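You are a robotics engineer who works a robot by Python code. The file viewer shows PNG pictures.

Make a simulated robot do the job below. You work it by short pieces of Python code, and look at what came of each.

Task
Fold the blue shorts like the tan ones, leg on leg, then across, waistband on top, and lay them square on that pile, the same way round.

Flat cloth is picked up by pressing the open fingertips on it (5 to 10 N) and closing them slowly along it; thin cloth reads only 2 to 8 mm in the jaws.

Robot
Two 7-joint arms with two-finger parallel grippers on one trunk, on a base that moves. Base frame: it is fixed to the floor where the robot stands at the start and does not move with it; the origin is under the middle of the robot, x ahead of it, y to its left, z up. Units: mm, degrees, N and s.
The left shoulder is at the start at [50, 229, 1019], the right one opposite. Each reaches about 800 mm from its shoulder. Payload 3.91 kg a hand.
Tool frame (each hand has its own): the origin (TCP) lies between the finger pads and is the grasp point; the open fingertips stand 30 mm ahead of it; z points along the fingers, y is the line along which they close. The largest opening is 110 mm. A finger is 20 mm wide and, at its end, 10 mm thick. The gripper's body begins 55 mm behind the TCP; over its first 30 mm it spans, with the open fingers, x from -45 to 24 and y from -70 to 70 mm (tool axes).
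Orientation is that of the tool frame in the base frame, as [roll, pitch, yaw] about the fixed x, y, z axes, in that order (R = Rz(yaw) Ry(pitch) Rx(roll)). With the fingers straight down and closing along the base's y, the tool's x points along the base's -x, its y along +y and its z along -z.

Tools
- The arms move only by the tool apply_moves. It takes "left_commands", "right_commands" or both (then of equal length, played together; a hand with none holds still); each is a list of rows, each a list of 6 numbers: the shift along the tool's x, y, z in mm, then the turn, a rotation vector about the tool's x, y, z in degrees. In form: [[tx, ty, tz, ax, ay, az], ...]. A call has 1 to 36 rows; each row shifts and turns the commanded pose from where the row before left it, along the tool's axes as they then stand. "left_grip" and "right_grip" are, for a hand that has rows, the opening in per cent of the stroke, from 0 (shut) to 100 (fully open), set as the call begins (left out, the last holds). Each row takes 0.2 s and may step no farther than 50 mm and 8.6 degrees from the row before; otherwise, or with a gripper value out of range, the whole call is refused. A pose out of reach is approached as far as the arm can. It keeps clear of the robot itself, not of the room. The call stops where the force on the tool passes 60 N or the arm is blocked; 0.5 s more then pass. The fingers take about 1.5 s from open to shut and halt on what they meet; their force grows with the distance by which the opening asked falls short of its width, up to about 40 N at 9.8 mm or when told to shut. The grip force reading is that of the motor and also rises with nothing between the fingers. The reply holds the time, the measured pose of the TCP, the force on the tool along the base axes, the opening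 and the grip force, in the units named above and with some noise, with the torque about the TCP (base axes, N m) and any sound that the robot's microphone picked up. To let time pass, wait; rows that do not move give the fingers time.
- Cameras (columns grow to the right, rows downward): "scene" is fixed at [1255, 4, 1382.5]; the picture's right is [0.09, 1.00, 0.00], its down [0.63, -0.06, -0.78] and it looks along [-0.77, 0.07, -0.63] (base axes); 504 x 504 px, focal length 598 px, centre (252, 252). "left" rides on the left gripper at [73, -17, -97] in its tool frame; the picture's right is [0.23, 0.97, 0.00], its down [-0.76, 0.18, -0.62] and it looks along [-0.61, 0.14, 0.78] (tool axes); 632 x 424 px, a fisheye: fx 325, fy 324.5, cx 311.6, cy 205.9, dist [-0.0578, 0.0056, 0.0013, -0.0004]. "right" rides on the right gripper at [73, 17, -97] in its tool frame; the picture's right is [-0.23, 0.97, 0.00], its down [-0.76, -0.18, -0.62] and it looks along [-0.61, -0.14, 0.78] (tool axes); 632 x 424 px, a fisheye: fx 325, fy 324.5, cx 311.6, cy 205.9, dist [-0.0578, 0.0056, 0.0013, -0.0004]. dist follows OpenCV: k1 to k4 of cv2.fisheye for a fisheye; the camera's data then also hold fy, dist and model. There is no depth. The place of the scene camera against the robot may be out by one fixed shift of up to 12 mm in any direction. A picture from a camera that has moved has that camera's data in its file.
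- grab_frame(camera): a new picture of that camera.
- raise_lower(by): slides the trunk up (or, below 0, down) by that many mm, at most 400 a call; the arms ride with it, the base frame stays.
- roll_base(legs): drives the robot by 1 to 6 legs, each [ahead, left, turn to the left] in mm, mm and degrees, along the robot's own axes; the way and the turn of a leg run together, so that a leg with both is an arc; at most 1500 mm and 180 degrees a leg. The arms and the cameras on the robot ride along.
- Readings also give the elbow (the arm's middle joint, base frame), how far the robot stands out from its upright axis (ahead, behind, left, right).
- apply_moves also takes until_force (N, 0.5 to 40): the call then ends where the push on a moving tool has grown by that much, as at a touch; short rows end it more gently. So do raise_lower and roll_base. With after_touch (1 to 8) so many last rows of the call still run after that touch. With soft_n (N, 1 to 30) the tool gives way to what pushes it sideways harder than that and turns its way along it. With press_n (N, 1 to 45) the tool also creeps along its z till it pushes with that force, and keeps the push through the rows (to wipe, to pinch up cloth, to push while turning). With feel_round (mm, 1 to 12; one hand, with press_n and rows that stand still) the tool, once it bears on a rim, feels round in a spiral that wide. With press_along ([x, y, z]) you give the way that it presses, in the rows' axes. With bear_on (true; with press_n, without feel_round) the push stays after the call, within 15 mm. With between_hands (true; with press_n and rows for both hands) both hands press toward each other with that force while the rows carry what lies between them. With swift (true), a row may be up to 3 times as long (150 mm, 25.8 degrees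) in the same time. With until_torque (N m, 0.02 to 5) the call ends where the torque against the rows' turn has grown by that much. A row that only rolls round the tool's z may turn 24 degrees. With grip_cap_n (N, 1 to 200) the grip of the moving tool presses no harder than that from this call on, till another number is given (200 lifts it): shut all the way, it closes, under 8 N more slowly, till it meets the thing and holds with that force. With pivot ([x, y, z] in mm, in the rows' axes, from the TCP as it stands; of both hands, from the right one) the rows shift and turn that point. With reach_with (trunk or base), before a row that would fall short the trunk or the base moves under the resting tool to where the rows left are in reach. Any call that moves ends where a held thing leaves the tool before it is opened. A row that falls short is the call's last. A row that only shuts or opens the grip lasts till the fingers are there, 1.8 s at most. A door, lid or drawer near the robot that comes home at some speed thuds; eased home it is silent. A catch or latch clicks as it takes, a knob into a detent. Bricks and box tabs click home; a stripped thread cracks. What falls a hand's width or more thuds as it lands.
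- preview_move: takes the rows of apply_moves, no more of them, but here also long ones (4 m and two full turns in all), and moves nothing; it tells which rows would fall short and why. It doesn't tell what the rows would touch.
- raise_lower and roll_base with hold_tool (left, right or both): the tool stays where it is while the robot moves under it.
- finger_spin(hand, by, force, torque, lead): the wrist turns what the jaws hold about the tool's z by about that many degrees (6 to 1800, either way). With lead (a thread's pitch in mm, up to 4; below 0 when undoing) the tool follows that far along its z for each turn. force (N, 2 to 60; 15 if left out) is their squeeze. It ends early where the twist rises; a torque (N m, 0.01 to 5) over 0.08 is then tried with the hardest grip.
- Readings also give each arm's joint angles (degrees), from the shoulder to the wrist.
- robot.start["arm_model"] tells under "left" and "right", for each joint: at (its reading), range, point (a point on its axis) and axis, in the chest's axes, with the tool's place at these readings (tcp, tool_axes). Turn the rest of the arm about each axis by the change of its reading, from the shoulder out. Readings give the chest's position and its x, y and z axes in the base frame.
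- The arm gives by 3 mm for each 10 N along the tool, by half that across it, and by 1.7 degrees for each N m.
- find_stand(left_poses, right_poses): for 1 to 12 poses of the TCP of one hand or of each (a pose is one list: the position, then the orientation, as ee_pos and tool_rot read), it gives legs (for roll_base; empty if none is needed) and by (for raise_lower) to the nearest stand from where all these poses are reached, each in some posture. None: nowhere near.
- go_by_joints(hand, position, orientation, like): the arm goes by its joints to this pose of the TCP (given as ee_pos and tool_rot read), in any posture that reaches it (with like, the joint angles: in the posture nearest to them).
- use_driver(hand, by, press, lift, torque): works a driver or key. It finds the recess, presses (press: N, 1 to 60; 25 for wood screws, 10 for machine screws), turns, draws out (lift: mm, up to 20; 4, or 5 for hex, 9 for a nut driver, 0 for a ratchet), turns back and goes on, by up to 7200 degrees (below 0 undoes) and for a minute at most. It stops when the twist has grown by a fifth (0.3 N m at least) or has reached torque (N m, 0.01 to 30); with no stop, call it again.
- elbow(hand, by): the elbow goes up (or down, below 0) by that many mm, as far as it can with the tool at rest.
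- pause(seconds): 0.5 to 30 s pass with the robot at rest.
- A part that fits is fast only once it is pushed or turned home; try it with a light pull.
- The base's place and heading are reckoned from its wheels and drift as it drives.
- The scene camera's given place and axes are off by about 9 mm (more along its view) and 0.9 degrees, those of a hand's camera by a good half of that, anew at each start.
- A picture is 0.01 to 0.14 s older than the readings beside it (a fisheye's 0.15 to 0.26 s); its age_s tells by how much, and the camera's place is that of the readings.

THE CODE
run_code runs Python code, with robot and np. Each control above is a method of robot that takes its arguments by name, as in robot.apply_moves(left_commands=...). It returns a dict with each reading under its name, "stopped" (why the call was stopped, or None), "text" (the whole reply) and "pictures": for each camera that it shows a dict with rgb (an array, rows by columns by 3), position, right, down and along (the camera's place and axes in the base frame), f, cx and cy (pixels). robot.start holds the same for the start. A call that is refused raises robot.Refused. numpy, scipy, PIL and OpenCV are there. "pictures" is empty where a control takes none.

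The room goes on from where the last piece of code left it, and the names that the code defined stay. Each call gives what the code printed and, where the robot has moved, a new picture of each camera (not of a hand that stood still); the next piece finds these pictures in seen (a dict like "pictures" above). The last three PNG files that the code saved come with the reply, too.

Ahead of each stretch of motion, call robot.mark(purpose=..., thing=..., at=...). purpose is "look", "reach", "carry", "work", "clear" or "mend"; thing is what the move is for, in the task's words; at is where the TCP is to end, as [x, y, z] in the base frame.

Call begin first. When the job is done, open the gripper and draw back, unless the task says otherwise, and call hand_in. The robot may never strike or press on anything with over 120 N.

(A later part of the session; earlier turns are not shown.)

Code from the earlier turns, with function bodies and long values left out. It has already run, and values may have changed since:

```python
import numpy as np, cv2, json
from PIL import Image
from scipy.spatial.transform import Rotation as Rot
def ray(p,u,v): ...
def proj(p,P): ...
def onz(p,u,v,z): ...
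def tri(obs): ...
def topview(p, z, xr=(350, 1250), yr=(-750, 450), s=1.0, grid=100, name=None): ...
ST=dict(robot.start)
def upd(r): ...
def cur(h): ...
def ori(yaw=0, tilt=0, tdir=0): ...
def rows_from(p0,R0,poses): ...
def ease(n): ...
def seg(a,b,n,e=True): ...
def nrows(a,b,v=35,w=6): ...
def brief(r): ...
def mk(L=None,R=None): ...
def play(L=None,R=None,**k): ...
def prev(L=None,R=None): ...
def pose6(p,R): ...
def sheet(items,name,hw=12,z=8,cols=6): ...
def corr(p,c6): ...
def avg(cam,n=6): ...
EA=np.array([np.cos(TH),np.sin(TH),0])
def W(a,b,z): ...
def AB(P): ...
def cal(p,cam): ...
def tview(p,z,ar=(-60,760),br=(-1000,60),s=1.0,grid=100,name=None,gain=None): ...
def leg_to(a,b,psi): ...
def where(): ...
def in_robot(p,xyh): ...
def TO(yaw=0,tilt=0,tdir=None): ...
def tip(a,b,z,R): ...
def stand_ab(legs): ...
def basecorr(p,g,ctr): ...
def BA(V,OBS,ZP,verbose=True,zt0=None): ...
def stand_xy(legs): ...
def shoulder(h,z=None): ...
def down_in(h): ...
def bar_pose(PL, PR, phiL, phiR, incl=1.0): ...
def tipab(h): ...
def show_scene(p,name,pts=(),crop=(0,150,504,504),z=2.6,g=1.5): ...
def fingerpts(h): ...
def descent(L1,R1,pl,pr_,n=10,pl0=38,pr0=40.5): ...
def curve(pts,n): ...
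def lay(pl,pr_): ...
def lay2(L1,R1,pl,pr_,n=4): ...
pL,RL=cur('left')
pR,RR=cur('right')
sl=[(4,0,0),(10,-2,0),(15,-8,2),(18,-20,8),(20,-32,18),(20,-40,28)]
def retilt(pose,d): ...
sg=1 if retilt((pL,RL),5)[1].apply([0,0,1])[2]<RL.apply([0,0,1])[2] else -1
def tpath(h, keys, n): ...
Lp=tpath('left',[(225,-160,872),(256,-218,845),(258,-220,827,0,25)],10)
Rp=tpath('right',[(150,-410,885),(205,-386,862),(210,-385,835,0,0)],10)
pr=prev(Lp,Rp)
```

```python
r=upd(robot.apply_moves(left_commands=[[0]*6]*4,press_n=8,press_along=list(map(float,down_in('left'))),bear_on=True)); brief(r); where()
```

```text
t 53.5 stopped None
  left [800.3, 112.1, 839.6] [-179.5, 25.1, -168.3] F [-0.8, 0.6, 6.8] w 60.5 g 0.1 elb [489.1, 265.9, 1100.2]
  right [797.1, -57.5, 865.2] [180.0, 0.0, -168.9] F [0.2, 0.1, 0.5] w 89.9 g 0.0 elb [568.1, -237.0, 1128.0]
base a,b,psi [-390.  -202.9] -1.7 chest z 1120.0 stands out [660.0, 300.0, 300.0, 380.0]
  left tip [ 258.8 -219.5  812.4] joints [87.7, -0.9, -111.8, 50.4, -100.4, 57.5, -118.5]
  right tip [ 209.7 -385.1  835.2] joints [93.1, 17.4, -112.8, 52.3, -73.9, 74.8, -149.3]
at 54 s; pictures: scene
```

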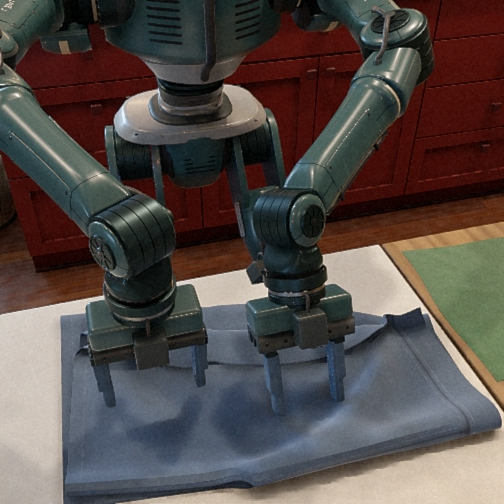

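```python
Rv=TO(0,0)
Rp=[tip(206,-385,822,Rv),tip(198,-385,813.5,Rv)]+[tip(198-188*s,-385-20*s,813,Rv) for s in np.linspace(0,1,11)[1:]]+[tip(0,-406,822,Rv),tip(-4,-406,842,Rv)]
pr=prev(None,Rp)
if 'every row' in pr['text']:
    robot.mark(purpose="mend",thing="turned-back side seam of the blue shorts",at=list(map(float,Rp[-1][0])))
    r=play(None,Rp); where()
    A13={c:avg(c,3) for c in('scene','left','right')}
    show_scene(A13['scene'],'a.png')
    tview(cal(A13['scene'],'s'),813,ar=(-30,460),br=(-560,40),s=2.2,grid=50,name='b.png',gain=(25,2.))
```

```text
every row is in reach
t 56.9 stopped None
  left [800.0, 112.2, 839.4] [-179.5, 25.3, -168.2] F [0.2, 0.4, 8.4] w 60.5 g 0.9 elb [489.0, 266.9, 1100.0]
  right [591.2, -120.2, 873.1] [180.0, 0.0, -168.9] F [0.0, 0.0, -0.1] w 89.9 g 0.0 elb [511.0, -385.9, 1177.1]
base a,b,psi [-390.  -202.9] -1.7 chest z 1120.3 stands out [660.0, 300.0, 300.0, 510.0]
  left tip [ 258.6 -219.4  812.3] joints [87.7, -0.8, -111.9, 50.7, -100.6, 57.4, -118.1]
  right tip [  -4.5 -406.2  843.1] joints [107.1, 46.3, -121.9, 117.4, -88.1, 67.5, -113.9]
at 57 s; pictures: scene, right, a.png, b.png
```

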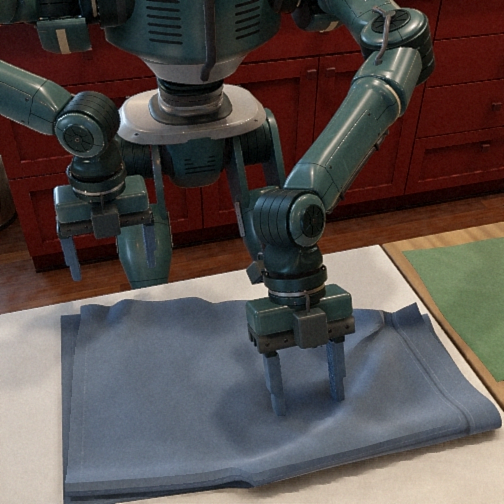

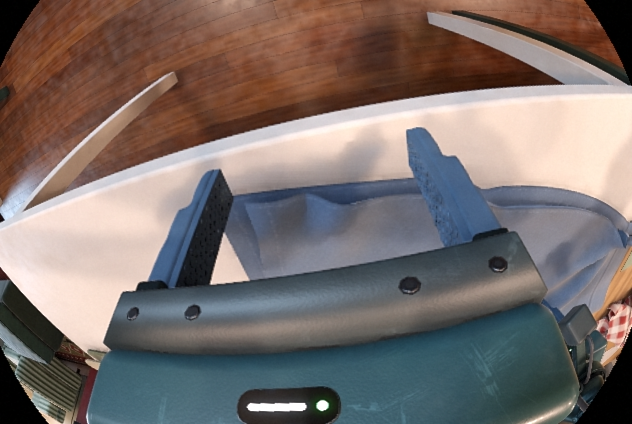

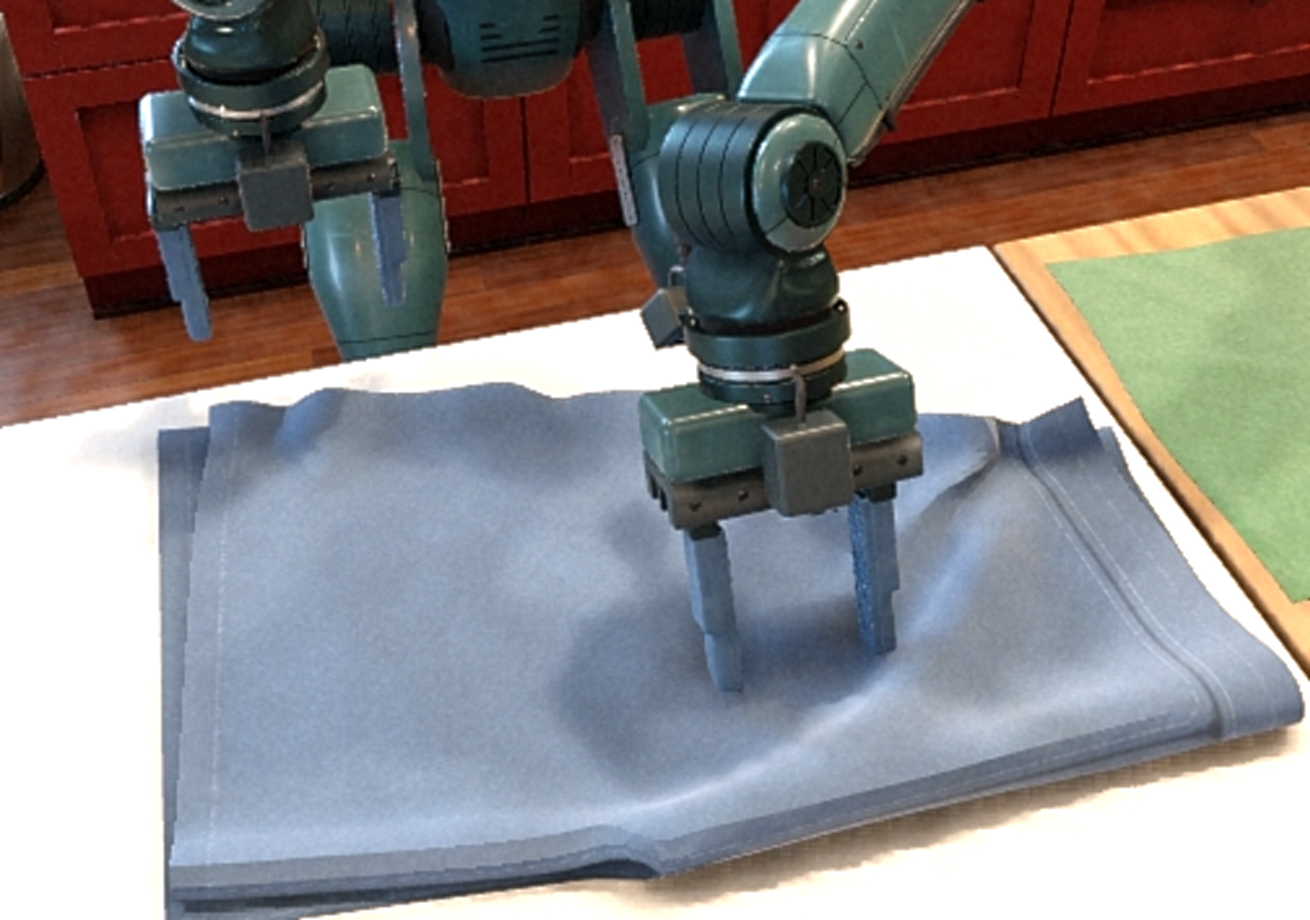

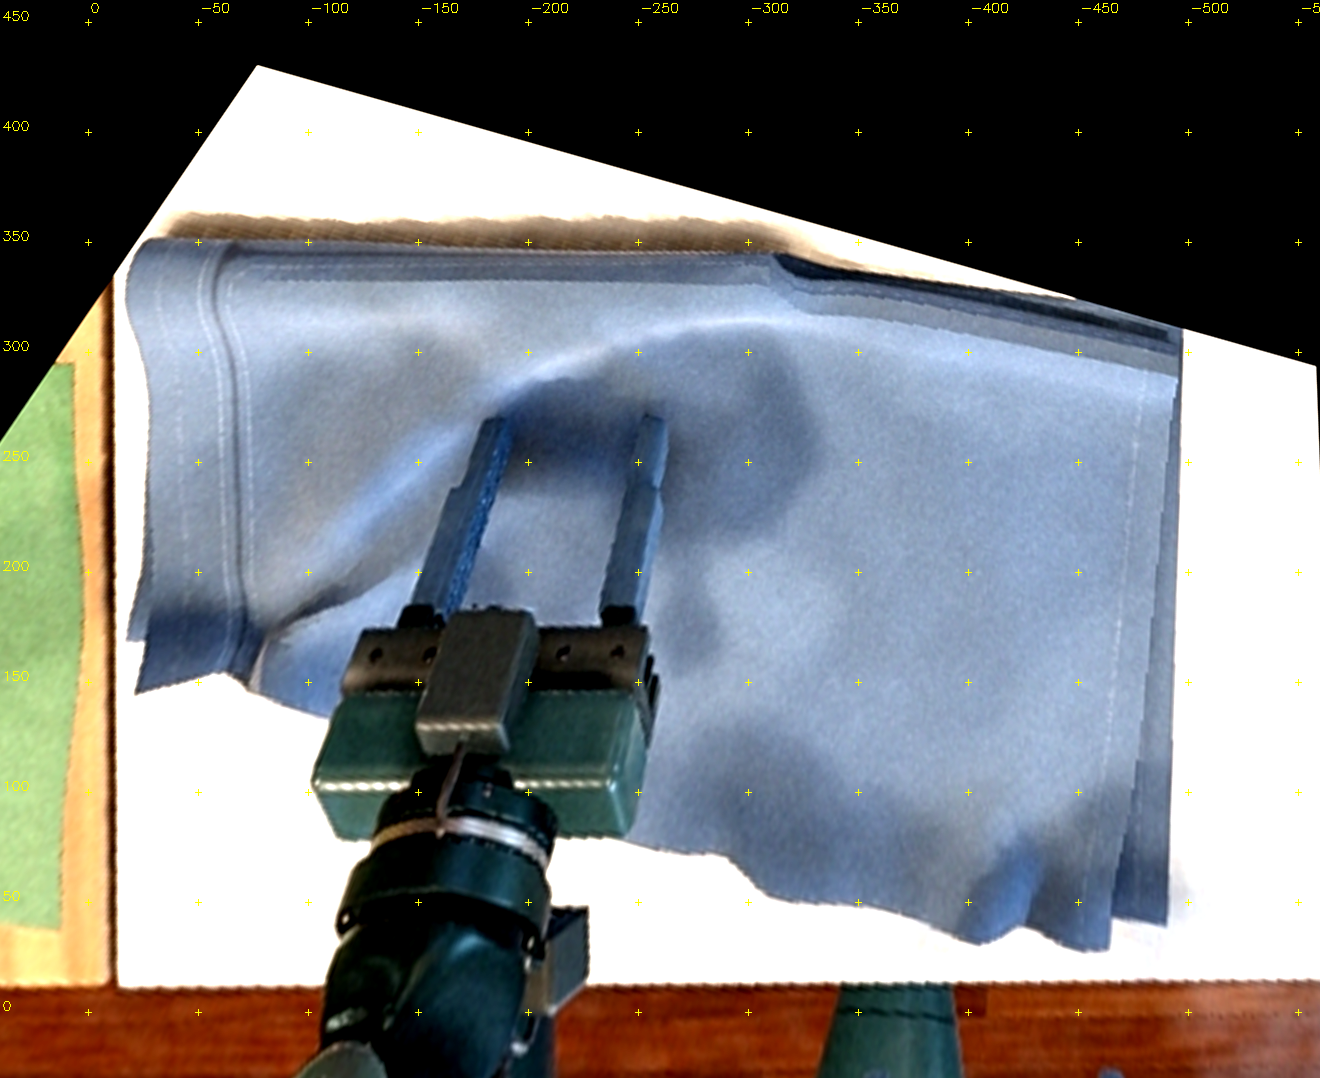

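```python
def base_now():
    x,y,h=ST['robot x, y, heading']; return np.array([x,y,0.]),h
def rel(pose,stand):
    # the pose that, from the present stand, is the same relative to the robot as pose is from stand (a,b,psi)
    c,h=base_now(); Rz=Rot.from_euler('z',h-(11.3+stand[2]),degrees=True)
    return (c+Rz.apply(pose[0]-W(stand[0],stand[1],0)),Rz*pose[1])
S1=(-195,-320,30); S2=(-195,-510,30)
RL2,RR2=TO(0,22),TO(0,0)
aL,aR=196,322
keys=[(-64,880,S1),(-64,812,S1),(-86,812,S1),(-145,895,S1),(-203,975,S1),(-440,900,S2),(-490,822,S2),(-570,818,S2)]
Lk=[rel(tip(aL,b,z,RL2),S) for b,z,S in keys]; Rk=[rel(tip(aR,b,z,RR2),S) for b,z,S in keys]
pL,RLc=cur('left'); pR,RRc=cur('right')
upL=(pL+[0,0,60],RLc); upR=(pR+[0,0,40],RRc)
print([AB(k[0]).round() for k in (Lk[0],Rk[0])])
prev([upL,(Lk[0][0]+[0,0,5],Lk[0][1]),Lk[0]]+Lk[1:],[upR,(0.5*(upR[0]+Rk[0][0])+[30,-40,0],Rk[0][1]),Rk[0]]+Rk[1:])
```

```text
[array([  68., -185.,  908.]), array([ 184., -257.,  910.])]
every row is in reach
at 57 s; pictures: scene
```

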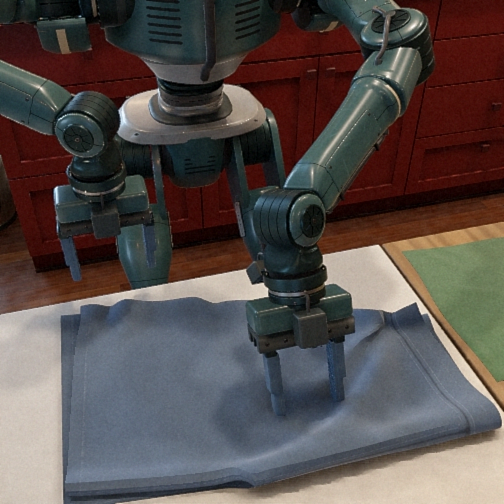

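```python
from scipy.spatial import cKDTree
def boxpts(x,y,z,st=8):
    g=np.stack(np.meshgrid(*[np.linspace(a,b,max(2,int((b-a)/st)+1)) for a,b in(x,y,z)],indexing='ij'),-1).reshape(-1,3); return g
def gpts(h,w=60):
    s=-17 if h=='left' else 17
    th=np.linspace(0,2*np.pi,30)
    cyl=np.array([[48*np.cos(t),48*np.sin(t),z] for t in th for z in np.arange(-235,-120,10)])
    return np.vstack([boxpts((-45,24),(-70,70),(-105,-55)),boxpts((-30,30),(-70,70),(-125,-85)),boxpts((55,95),(s-20,s+20),(-125,-85)),boxpts((24,80),(s-10,s+10),(-150,-120)),boxpts((-10,10),(-w/2-15,w/2+15),(-55,30)),cyl])
def gap(Lp,Rp):
    gl,gr=gpts('left'),gpts('right')
    return [round(cKDTree(a[0]+a[1].apply(gl)).query(b[0]+b[1].apply(gr))[0].min()) for a,b in zip(Lp,Rp)]
def tipof(pose): return AB(pose[0]+pose[1].apply([0,0,30]))
gL,gR=rel(tip(aL,-64,885,RL2),S1),rel(tip(aR,-64,885,RR2),S1)
tl,tr=tipof(gL),tipof(gR)
Lp=tpath('left',[(250,-214,850),(170,-185,882),(*tl,gL[1])],12)
Rp=tpath('right',[(90,-405,880),(185,-350,885),(*tr,gR[1])],12)
print(gap(Lp,Rp)); pr=prev(Lp,Rp)
if 'every row' in pr['text'] and min(gap(Lp,Rp))>15:
    robot.mark(purpose="reach",thing="waistband of the blue shorts",at=list(map(float,W(aR,-64,840))))
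    r=play(Lp,Rp,left_grip=44,right_grip=44)
    leg=leg_to(*S1); print(leg)
    r=upd(robot.roll_base(legs=[leg])); brief(r); where()
    A14={c:avg(c,3) for c in('scene','left','right')}
    show_scene(A14['scene'],'a.png',fingerpts('left')+fingerpts('right'))
    ims=[tview(cal(A14[c],c),812,ar=(100,420),br=(-180,40),s=2,grid=50,gain=(25,1.7)) for c in('scene','left','right')]
    Image.fromarray(np.hstack(ims)).save('b.png')
```

```text
[99, 98, 82, 82, 84, 65, 48, 27, 19, 25, 27, 27]
every row is in reach
t 59.8 stopped None
  left [618.7, 110.7, 910.5] [179.8, 21.4, 159.5] F [0.1, -0.1, 0.0] w 48.7 g 0.1 elb [440.0, 399.1, 1174.0]
  right [747.6, 64.4, 914.1] [-179.7, -0.3, 159.8] F [-0.3, 0.3, -0.1] w 48.4 g 0.0 elb [563.1, -164.9, 1158.0]
[162.5445202851215, -163.28642972236065, 31.699999999999992]
t 62.1 stopped None
  left [715.2, 248.1, 910.1] [179.8, 21.4, -169.4] F [0.1, -0.1, -0.4] w 48.7 g 0.0 elb [412.9, 403.0, 1173.9]
  right [849.3, 275.1, 913.8] [-179.7, -0.3, -169.0] F [0.3, -0.1, -0.1] w 48.4 g 0.1 elb [810.0, -16.9, 1158.9]
base a,b,psi [-195.6 -322.9] 29.7 chest z 1119.8 stands out [630.0, 300.0, 410.0, 310.0]
  left tip [200.2 -69.4 882.2] joints [102.1, 25.4, -109.9, 108.7, -103.0, 60.3, -122.1]
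  right tip [325.9 -69.3 883.8] joints [98.6, 4.0, -112.6, 52.8, -69.3, 78.5, -105.2]
at 62 s; pictures: scene, right, left, a.png, b.png
```

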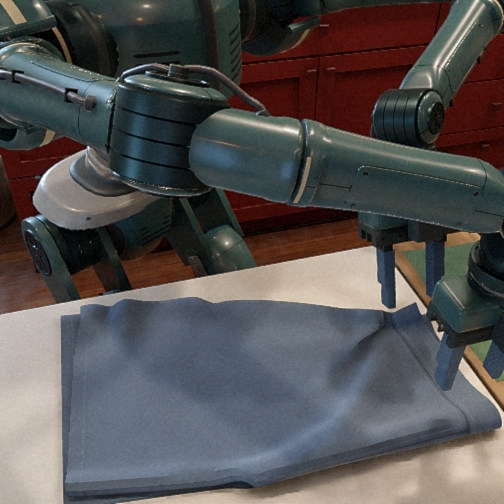

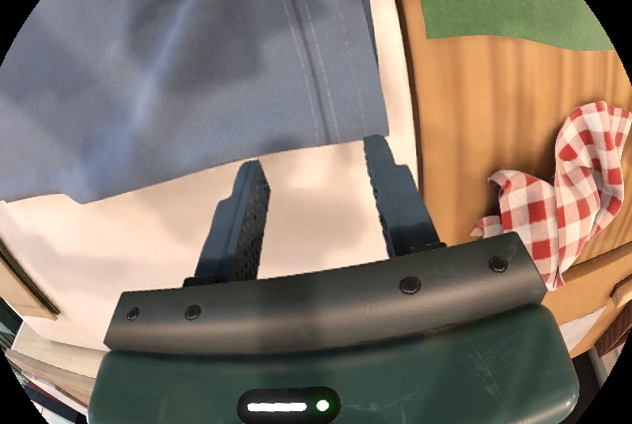

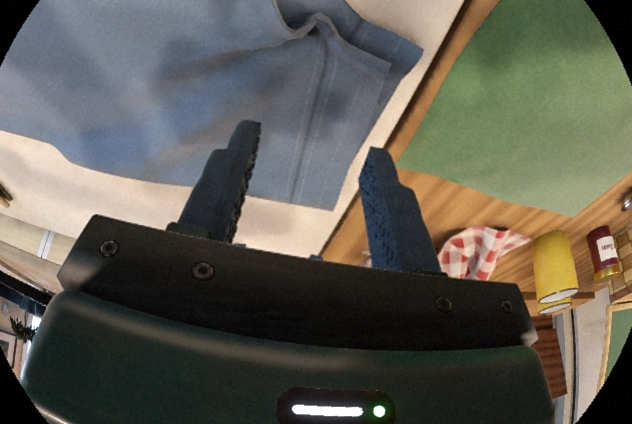

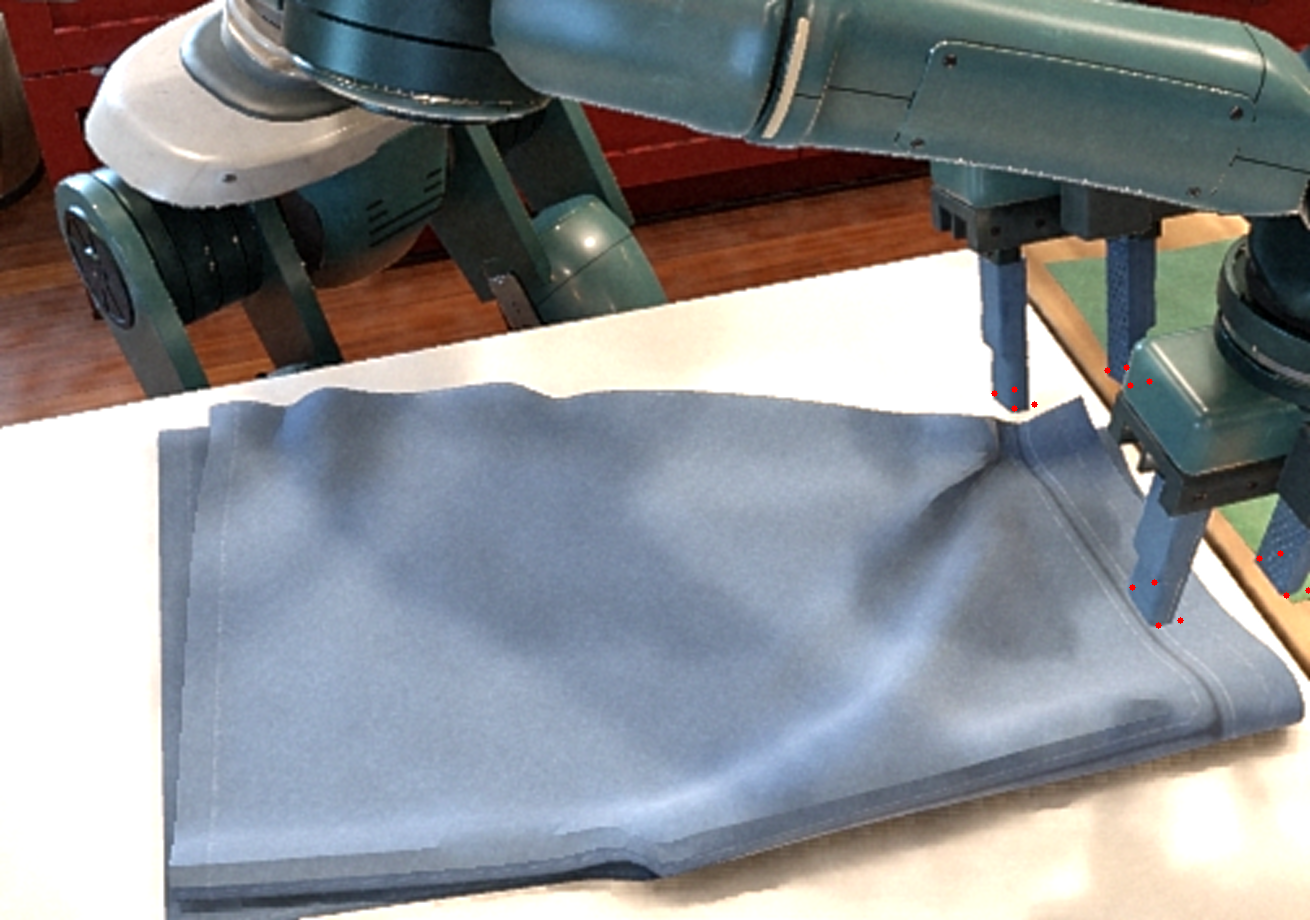

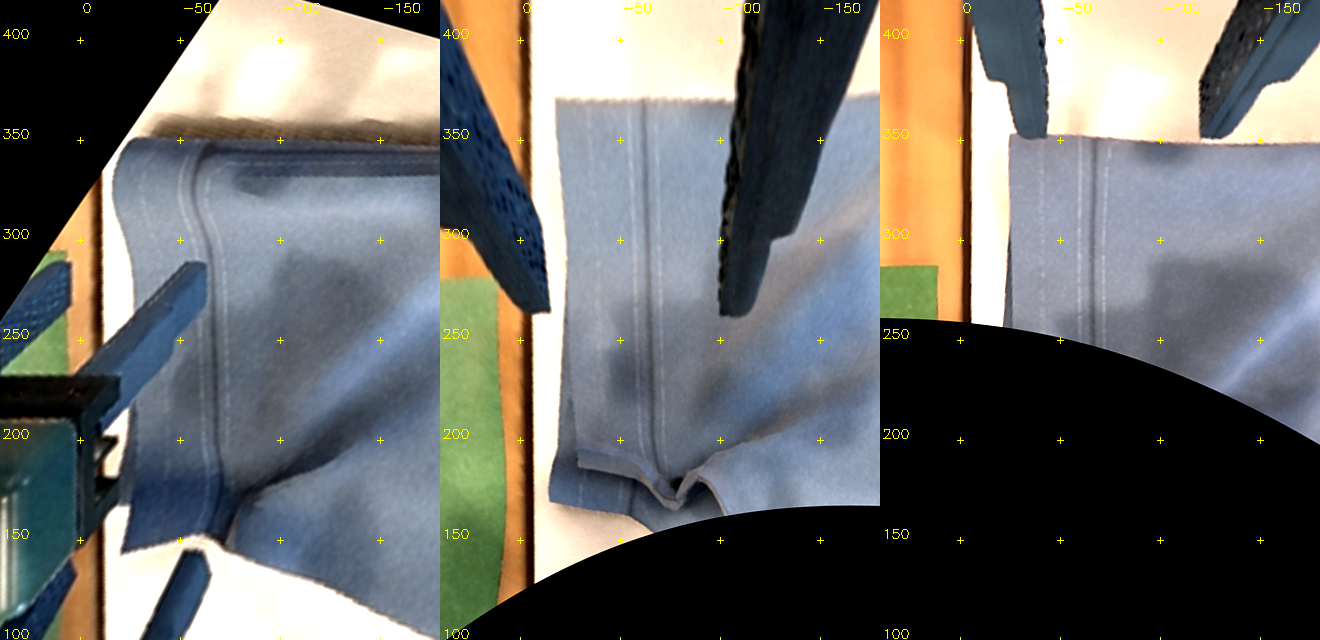

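```python
Lp=seg(cur('left'),tip(201,-68,821,RL2),4); Rp=seg(cur('right'),tip(324,-67,818,RR2),4)
print(gap(Lp,Rp)); pr=prev(Lp,Rp)
if 'every row' in pr['text']:
    robot.mark(purpose="reach",thing="waistband of the blue shorts",at=list(map(float,W(324,-67,840))))
    r=play(Lp,Rp)
    pa=(down_in('left')+down_in('right')); pa/=np.linalg.norm(pa)
    r=upd(robot.apply_moves(left_commands=[[0]*6]*7,right_commands=[[0]*6]*7,press_n=8,press_along=list(map(float,pa)))); brief(r); where()
    A15={c:avg(c,2) for c in('scene','left','right')}
    ims=[tview(cal(A15[c],c),810,ar=(100,420),br=(-180,40),s=2,grid=50,gain=(25,1.7)) for c in('scene','left','right')]
    Image.fromarray(np.hstack(ims)).save('b.png')
```

```text
[26, 25, 24, 23]
every row is in reach
t 64.1 stopped None
  left [715.0, 250.1, 848.9] [-180.0, 21.8, -168.7] F [0.1, 0.1, 0.0] w 48.7 g 0.0 elb [422.0, 403.0, 1138.1]
  right [846.2, 276.2, 848.7] [-179.9, 0.1, -168.7] F [-0.3, 0.0, 0.7] w 48.4 g 0.1 elb [807.0, -9.9, 1122.0]
t 65.8 stopped None
  left [717.1, 250.0, 841.6] [179.7, 22.0, -168.8] F [-1.4, 0.6, 7.0] w 48.7 g 0.1 elb [425.8, 401.0, 1133.0]
  right [844.2, 276.5, 839.2] [179.8, 0.4, -168.8] F [1.4, -1.7, 9.0] w 48.0 g 0.1 elb [806.0, -8.0, 1115.9]
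base a,b,psi [-195.1 -323.1] 29.7 chest z 1120.0 stands out [620.0, 300.0, 400.0, 300.0]
  left tip [202.8 -67.7 813.8] joints [94.2, 23.4, -114.1, 105.5, -113.4, 55.5, -117.8]
  right tip [321.6 -66.7 809.2] joints [90.9, 2.3, -114.8, 50.5, -73.3, 71.6, -104.9]
at 66 s; pictures: scene, right, left, b.png
```

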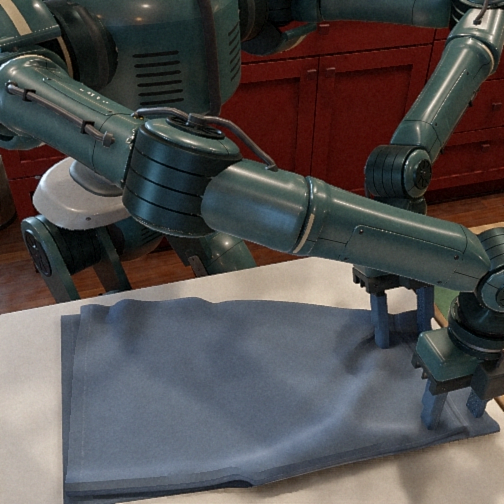

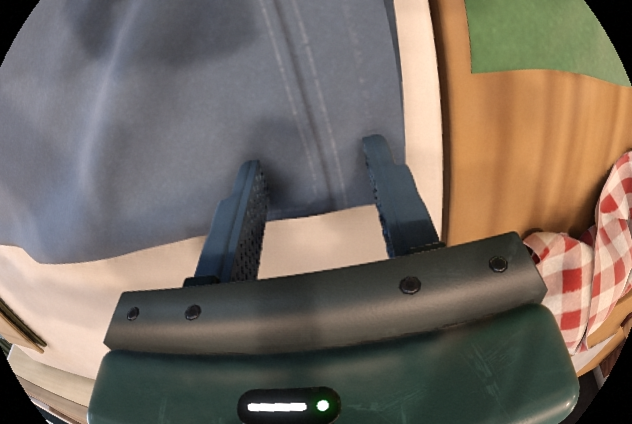

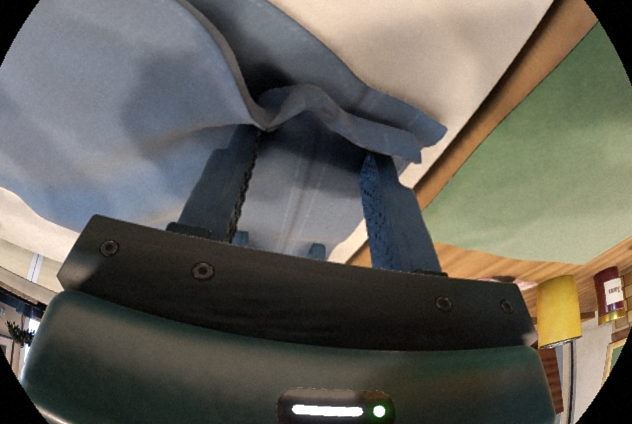

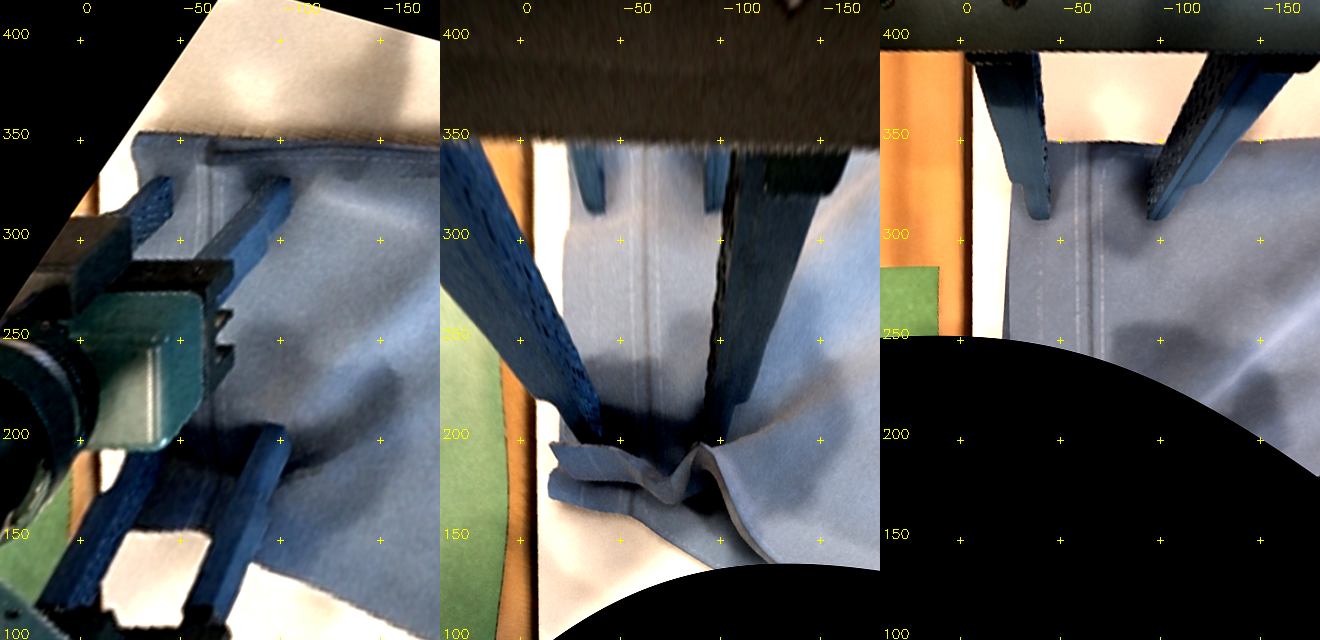

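```python
rows=[[0,-19/11,0,0,0,0]]*11+[[0]*6]*1
r=upd(robot.apply_moves(left_commands=rows,right_commands=rows,left_grip=0,right_grip=0,press_n=8,press_along=list(map(float,pa)),grip_cap_n=7.5)); brief(r); where()
A16={c:avg(c,2) for c in('scene','left','right')}
Image.fromarray(np.hstack([cv2.resize(np.clip(A16[c]['rgb'][40:260,200:420].astype(float)*1.7,0,255).astype(np.uint8),None,fx=3,fy=3,interpolation=cv2.INTER_CUBIC) for c in('left','right')])).save('b.png')
im=tview(cal(A16['scene'],'s'),811,ar=(-30,460),br=(-560,40),s=2.2,grid=50,name='a.png',gain=(25,2.))
```

```text
t 69.2 stopped None
  left [721.5, 232.8, 841.8] [179.5, 22.5, -168.8] F [1.2, 2.4, 6.4] w 12.7 g 5.0 elb [437.0, 395.0, 1130.9]
  right [847.0, 259.3, 839.2] [179.5, 0.3, -168.7] F [-1.3, 1.2, 8.7] w 12.1 g 5.8 elb [821.0, -26.0, 1122.9]
base a,b,psi [-195.1 -323.1] 29.7 chest z 1119.9 stands out [610.0, 300.0, 390.0, 320.0]
  left tip [203.9 -85.3 814.1] joints [93.8, 21.1, -113.5, 105.9, -115.0, 56.8, -114.5]
  right tip [320.9 -83.9 809.2] joints [92.2, 6.5, -115.1, 57.4, -74.2, 70.0, -102.7]
at 69 s; pictures: scene, right, left, b.png, a.png
```

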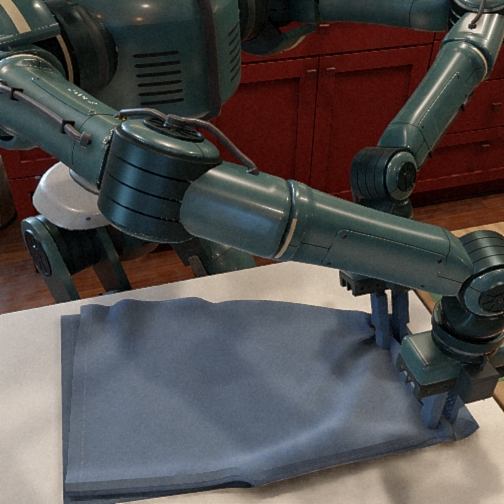

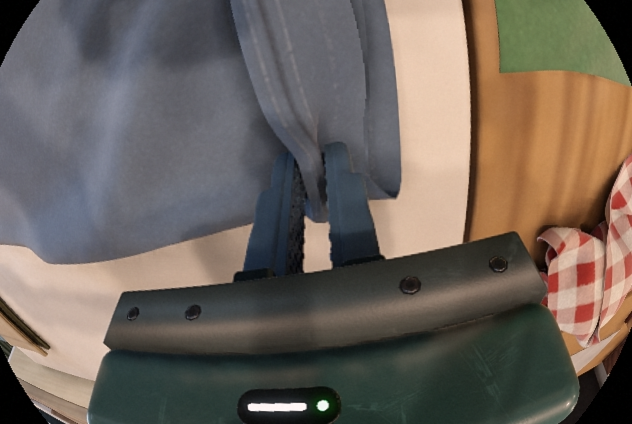

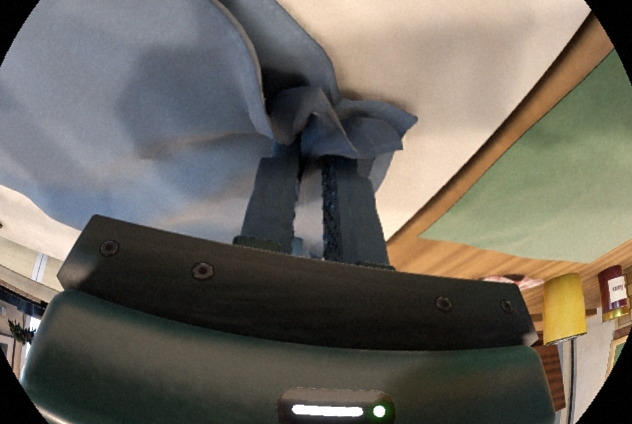

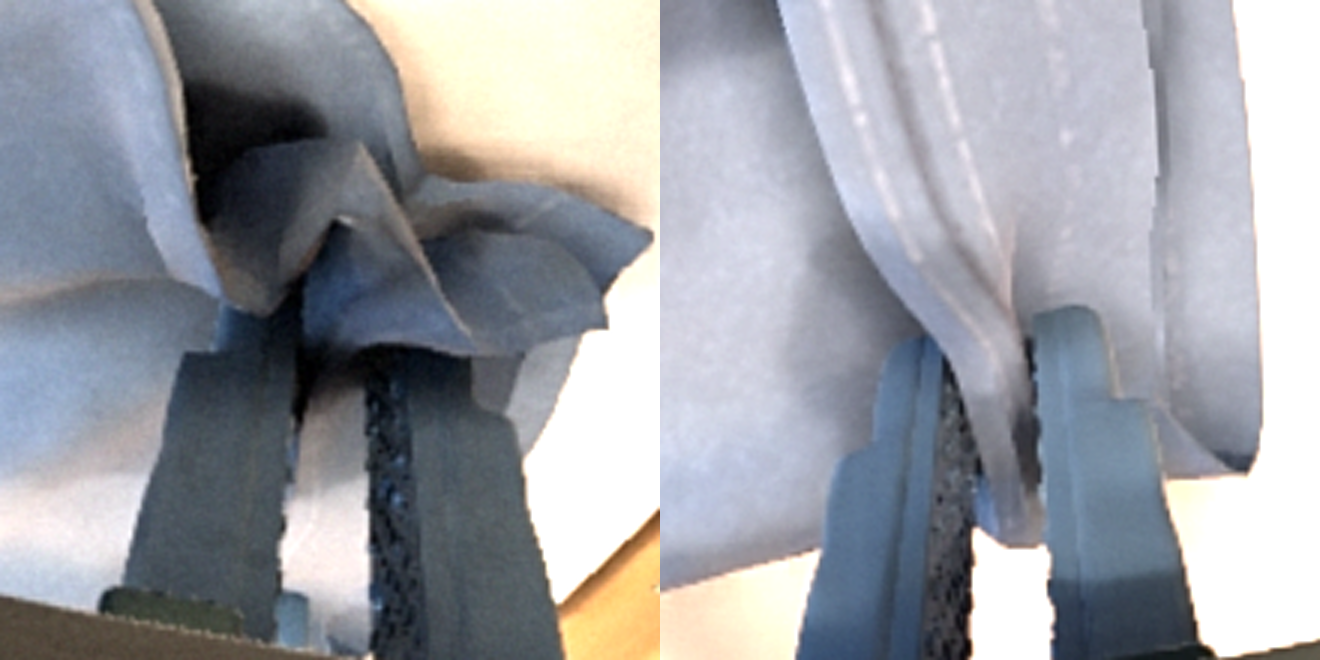

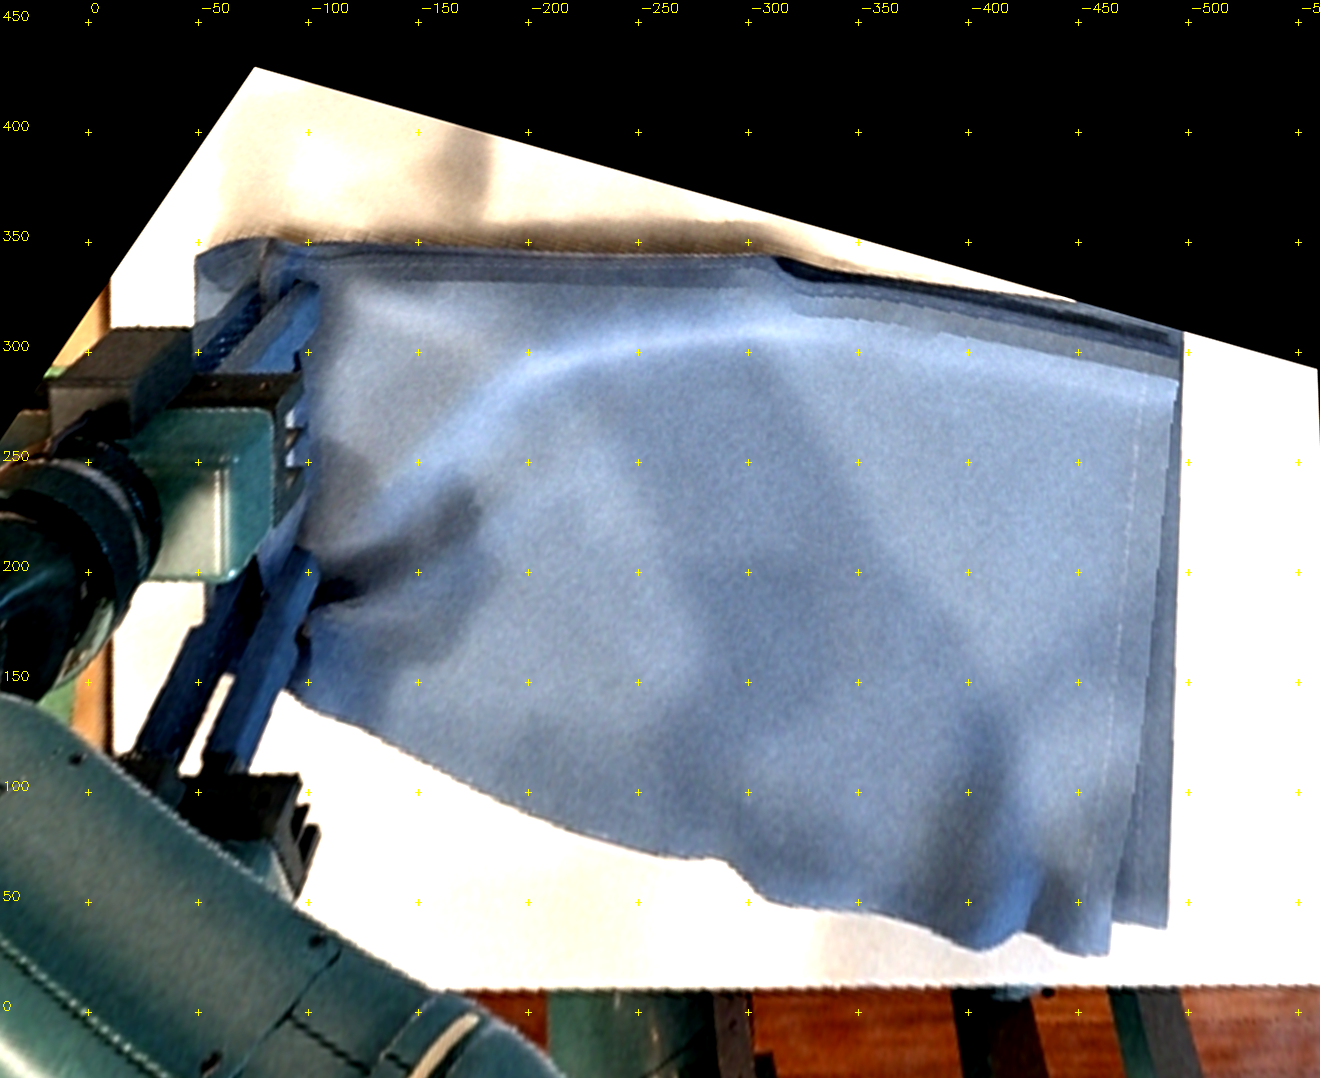

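```python
r=upd(robot.apply_moves(left_commands=[[0]*6]*3,right_commands=[[0]*6]*3,left_grip=0,right_grip=0,grip_cap_n=200)); brief(r)
robot.mark(purpose="work",thing="fold the blue shorts across, waistband on top",at=list(map(float,W(322,-490,850))))
l0,r0=tipab('left'),tipab('right')
Lp=[tip(*(l0+np.array([0,db,dz])),RL2) for db,dz in((-1,8),(-7,24),(-17,44),(-27,60))]
Rp=[tip(*(r0+np.array([0,db,dz])),RR2) for db,dz in((-1,8),(-7,25),(-17,46),(-27,63))]
r=play(Lp,Rp); where()
A17={c:avg(c,2) for c in('scene','left','right')}
show_scene(A17['scene'],'a.png')
```

```text
t 69.8 stopped None
  left [722.1, 233.0, 841.9] [179.4, 22.5, -168.7] F [0.6, 3.3, 8.5] w 7.1 g 16.2 elb [437.0, 394.0, 1131.0]
  right [846.6, 258.6, 839.4] [179.7, 0.3, -168.7] F [-0.9, 0.8, 8.4] w 8.1 g 25.4 elb [821.0, -26.0, 1123.9]
t 71.1 stopped None
  left [726.9, 206.6, 897.3] [-179.4, 21.5, -168.9] F [0.9, 0.6, -0.7] w 6.5 g 14.2 elb [444.1, 387.0, 1160.8]
  right [852.5, 231.7, 898.0] [-179.6, -0.3, -168.7] F [-0.3, 0.1, -0.1] w 6.8 g 18.5 elb [839.0, -57.9, 1161.9]
base a,b,psi [-195.1 -323.1] 29.7 chest z 1119.8 stands out [600.0, 300.0, 370.0, 360.0]
  left tip [ 203.6 -112.7  869.4] joints [99.1, 19.2, -108.3, 108.0, -106.4, 61.8, -115.3]
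  right tip [ 320.6 -112.5  868. ] joints [99.4, 13.3, -113.2, 67.5, -72.7, 74.9, -100.4]
at 71 s; pictures: scene, right, left, a.png
```

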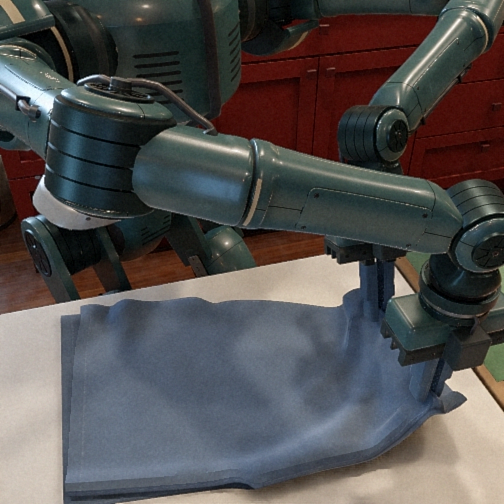

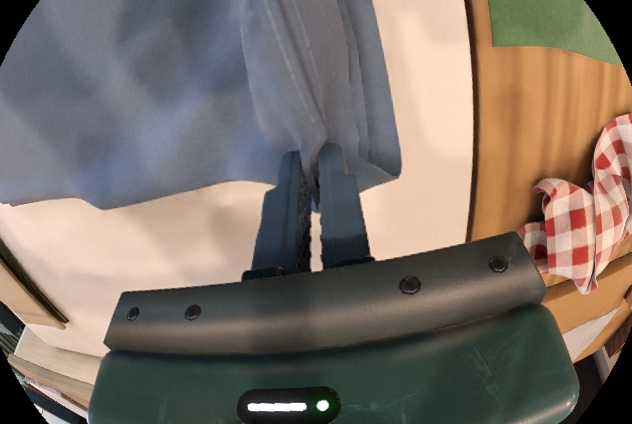

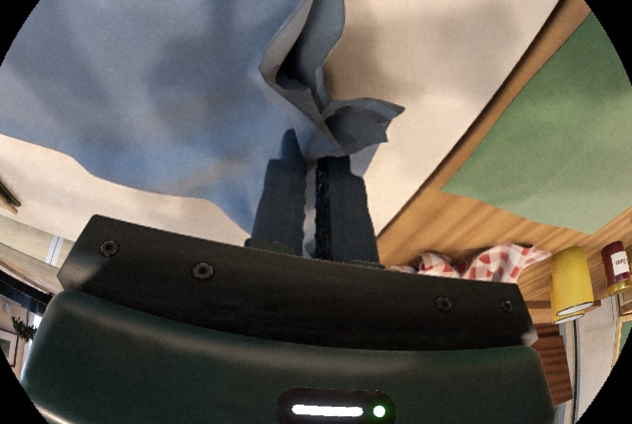

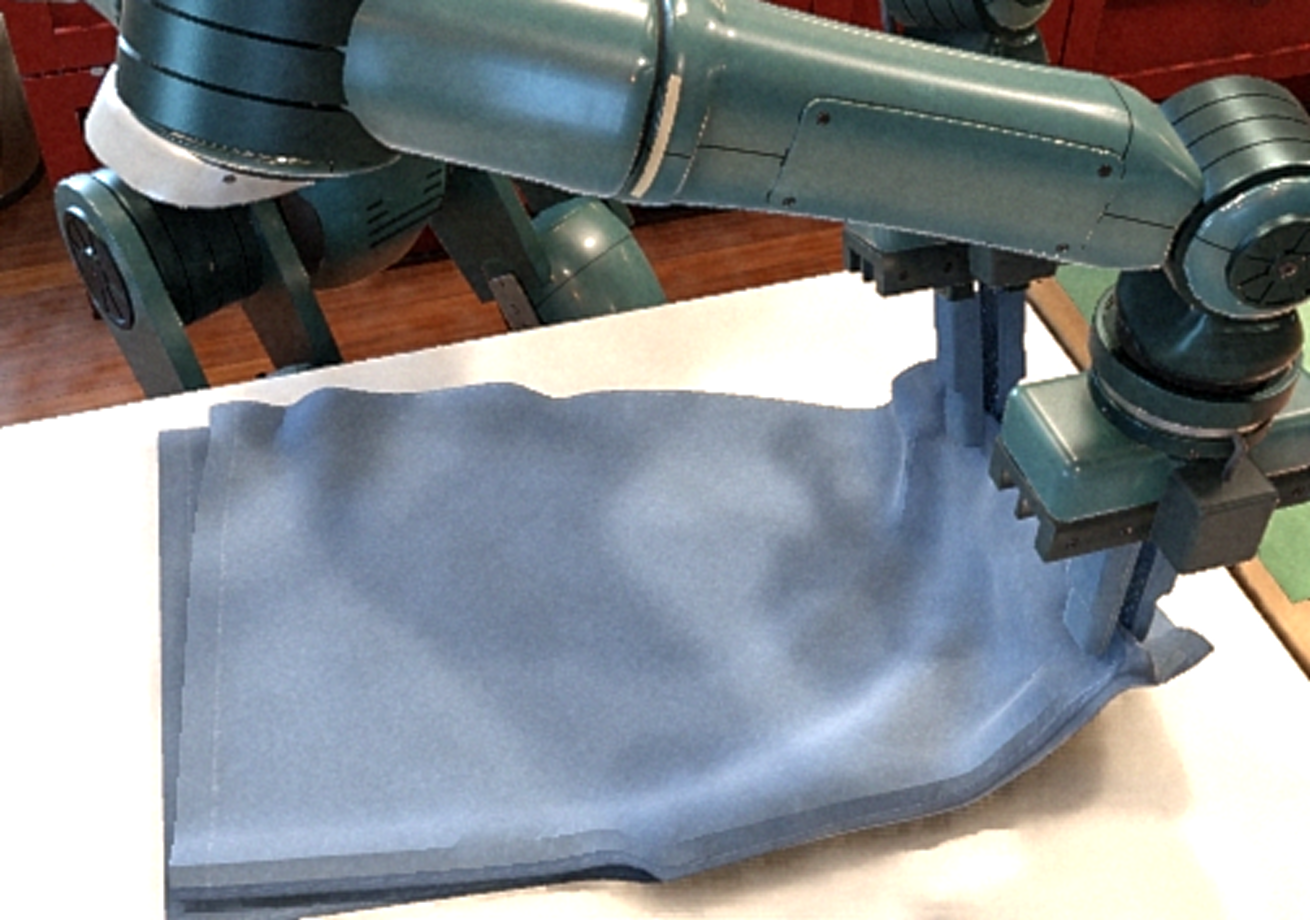

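```python
Lp=seg(cur('left'),tip(202,-188,975,RL2),6); Rp=seg(cur('right'),tip(321,-188,973,RR2),6)
pr=prev(Lp,Rp)
if 'every row' in pr['text']:
    r=play(Lp,Rp,left_grip=0,right_grip=0,grip_cap_n=30)
    x,y,h=ST['robot x, y, heading']; b0=AB([x,y,0])
    leg=leg_to(b0[0],b0[1]-178,h-11.3); print(leg)
    r=upd(robot.roll_base(legs=[leg])); brief(r); where()
    A18={c:avg(c,3) for c in('scene','left','right')}
    show_scene(A18['scene'],'a.png',fingerpts('left')+fingerpts('right'))
    im=tview(cal(A18['scene'],'s'),813,ar=(-30,460),br=(-560,40),s=2.2,grid=50,name='b.png',gain=(25,2.))
```

```text
every row is in reach
t 73.2 stopped None
  left [740.3, 132.3, 1002.7] [-179.8, 21.7, -168.5] F [1.0, 0.4, -0.7] w 5.6 g 33.3 elb [476.9, 345.0, 1216.9]
  right [867.4, 157.2, 1002.5] [179.9, -0.2, -168.7] F [-1.2, 0.2, -0.1] w 5.0 g 30.2 elb [858.8, -142.0, 1223.0]
[-88.19164298096852, -154.616409569998, 0.0]
t 75.1 stopped None
  left [776.6, -46.1, 1002.6] [179.8, 21.9, -168.6] F [1.3, 0.0, -1.0] w 5.6 g 33.7 elb [514.1, 166.9, 1218.0]
  right [904.7, -19.8, 1002.2] [179.8, -0.2, -168.6] F [-1.2, -0.2, 0.1] w 5.0 g 30.1 elb [894.9, -319.0, 1222.9]
base a,b,psi [-198.  -500.2] 29.8 chest z 1119.7 stands out [560.0, 300.0, 310.0, 430.0]
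  left tip [ 203.  -369.7  974.8] joints [108.9, 9.1, -97.0, 105.7, -93.6, 72.9, -110.7]
  right tip [ 322.5 -369.1  972.2] joints [113.0, 28.0, -111.3, 83.9, -68.5, 82.7, -99.7]
at 76 s; pictures: scene, right, left, a.png, b.png
```

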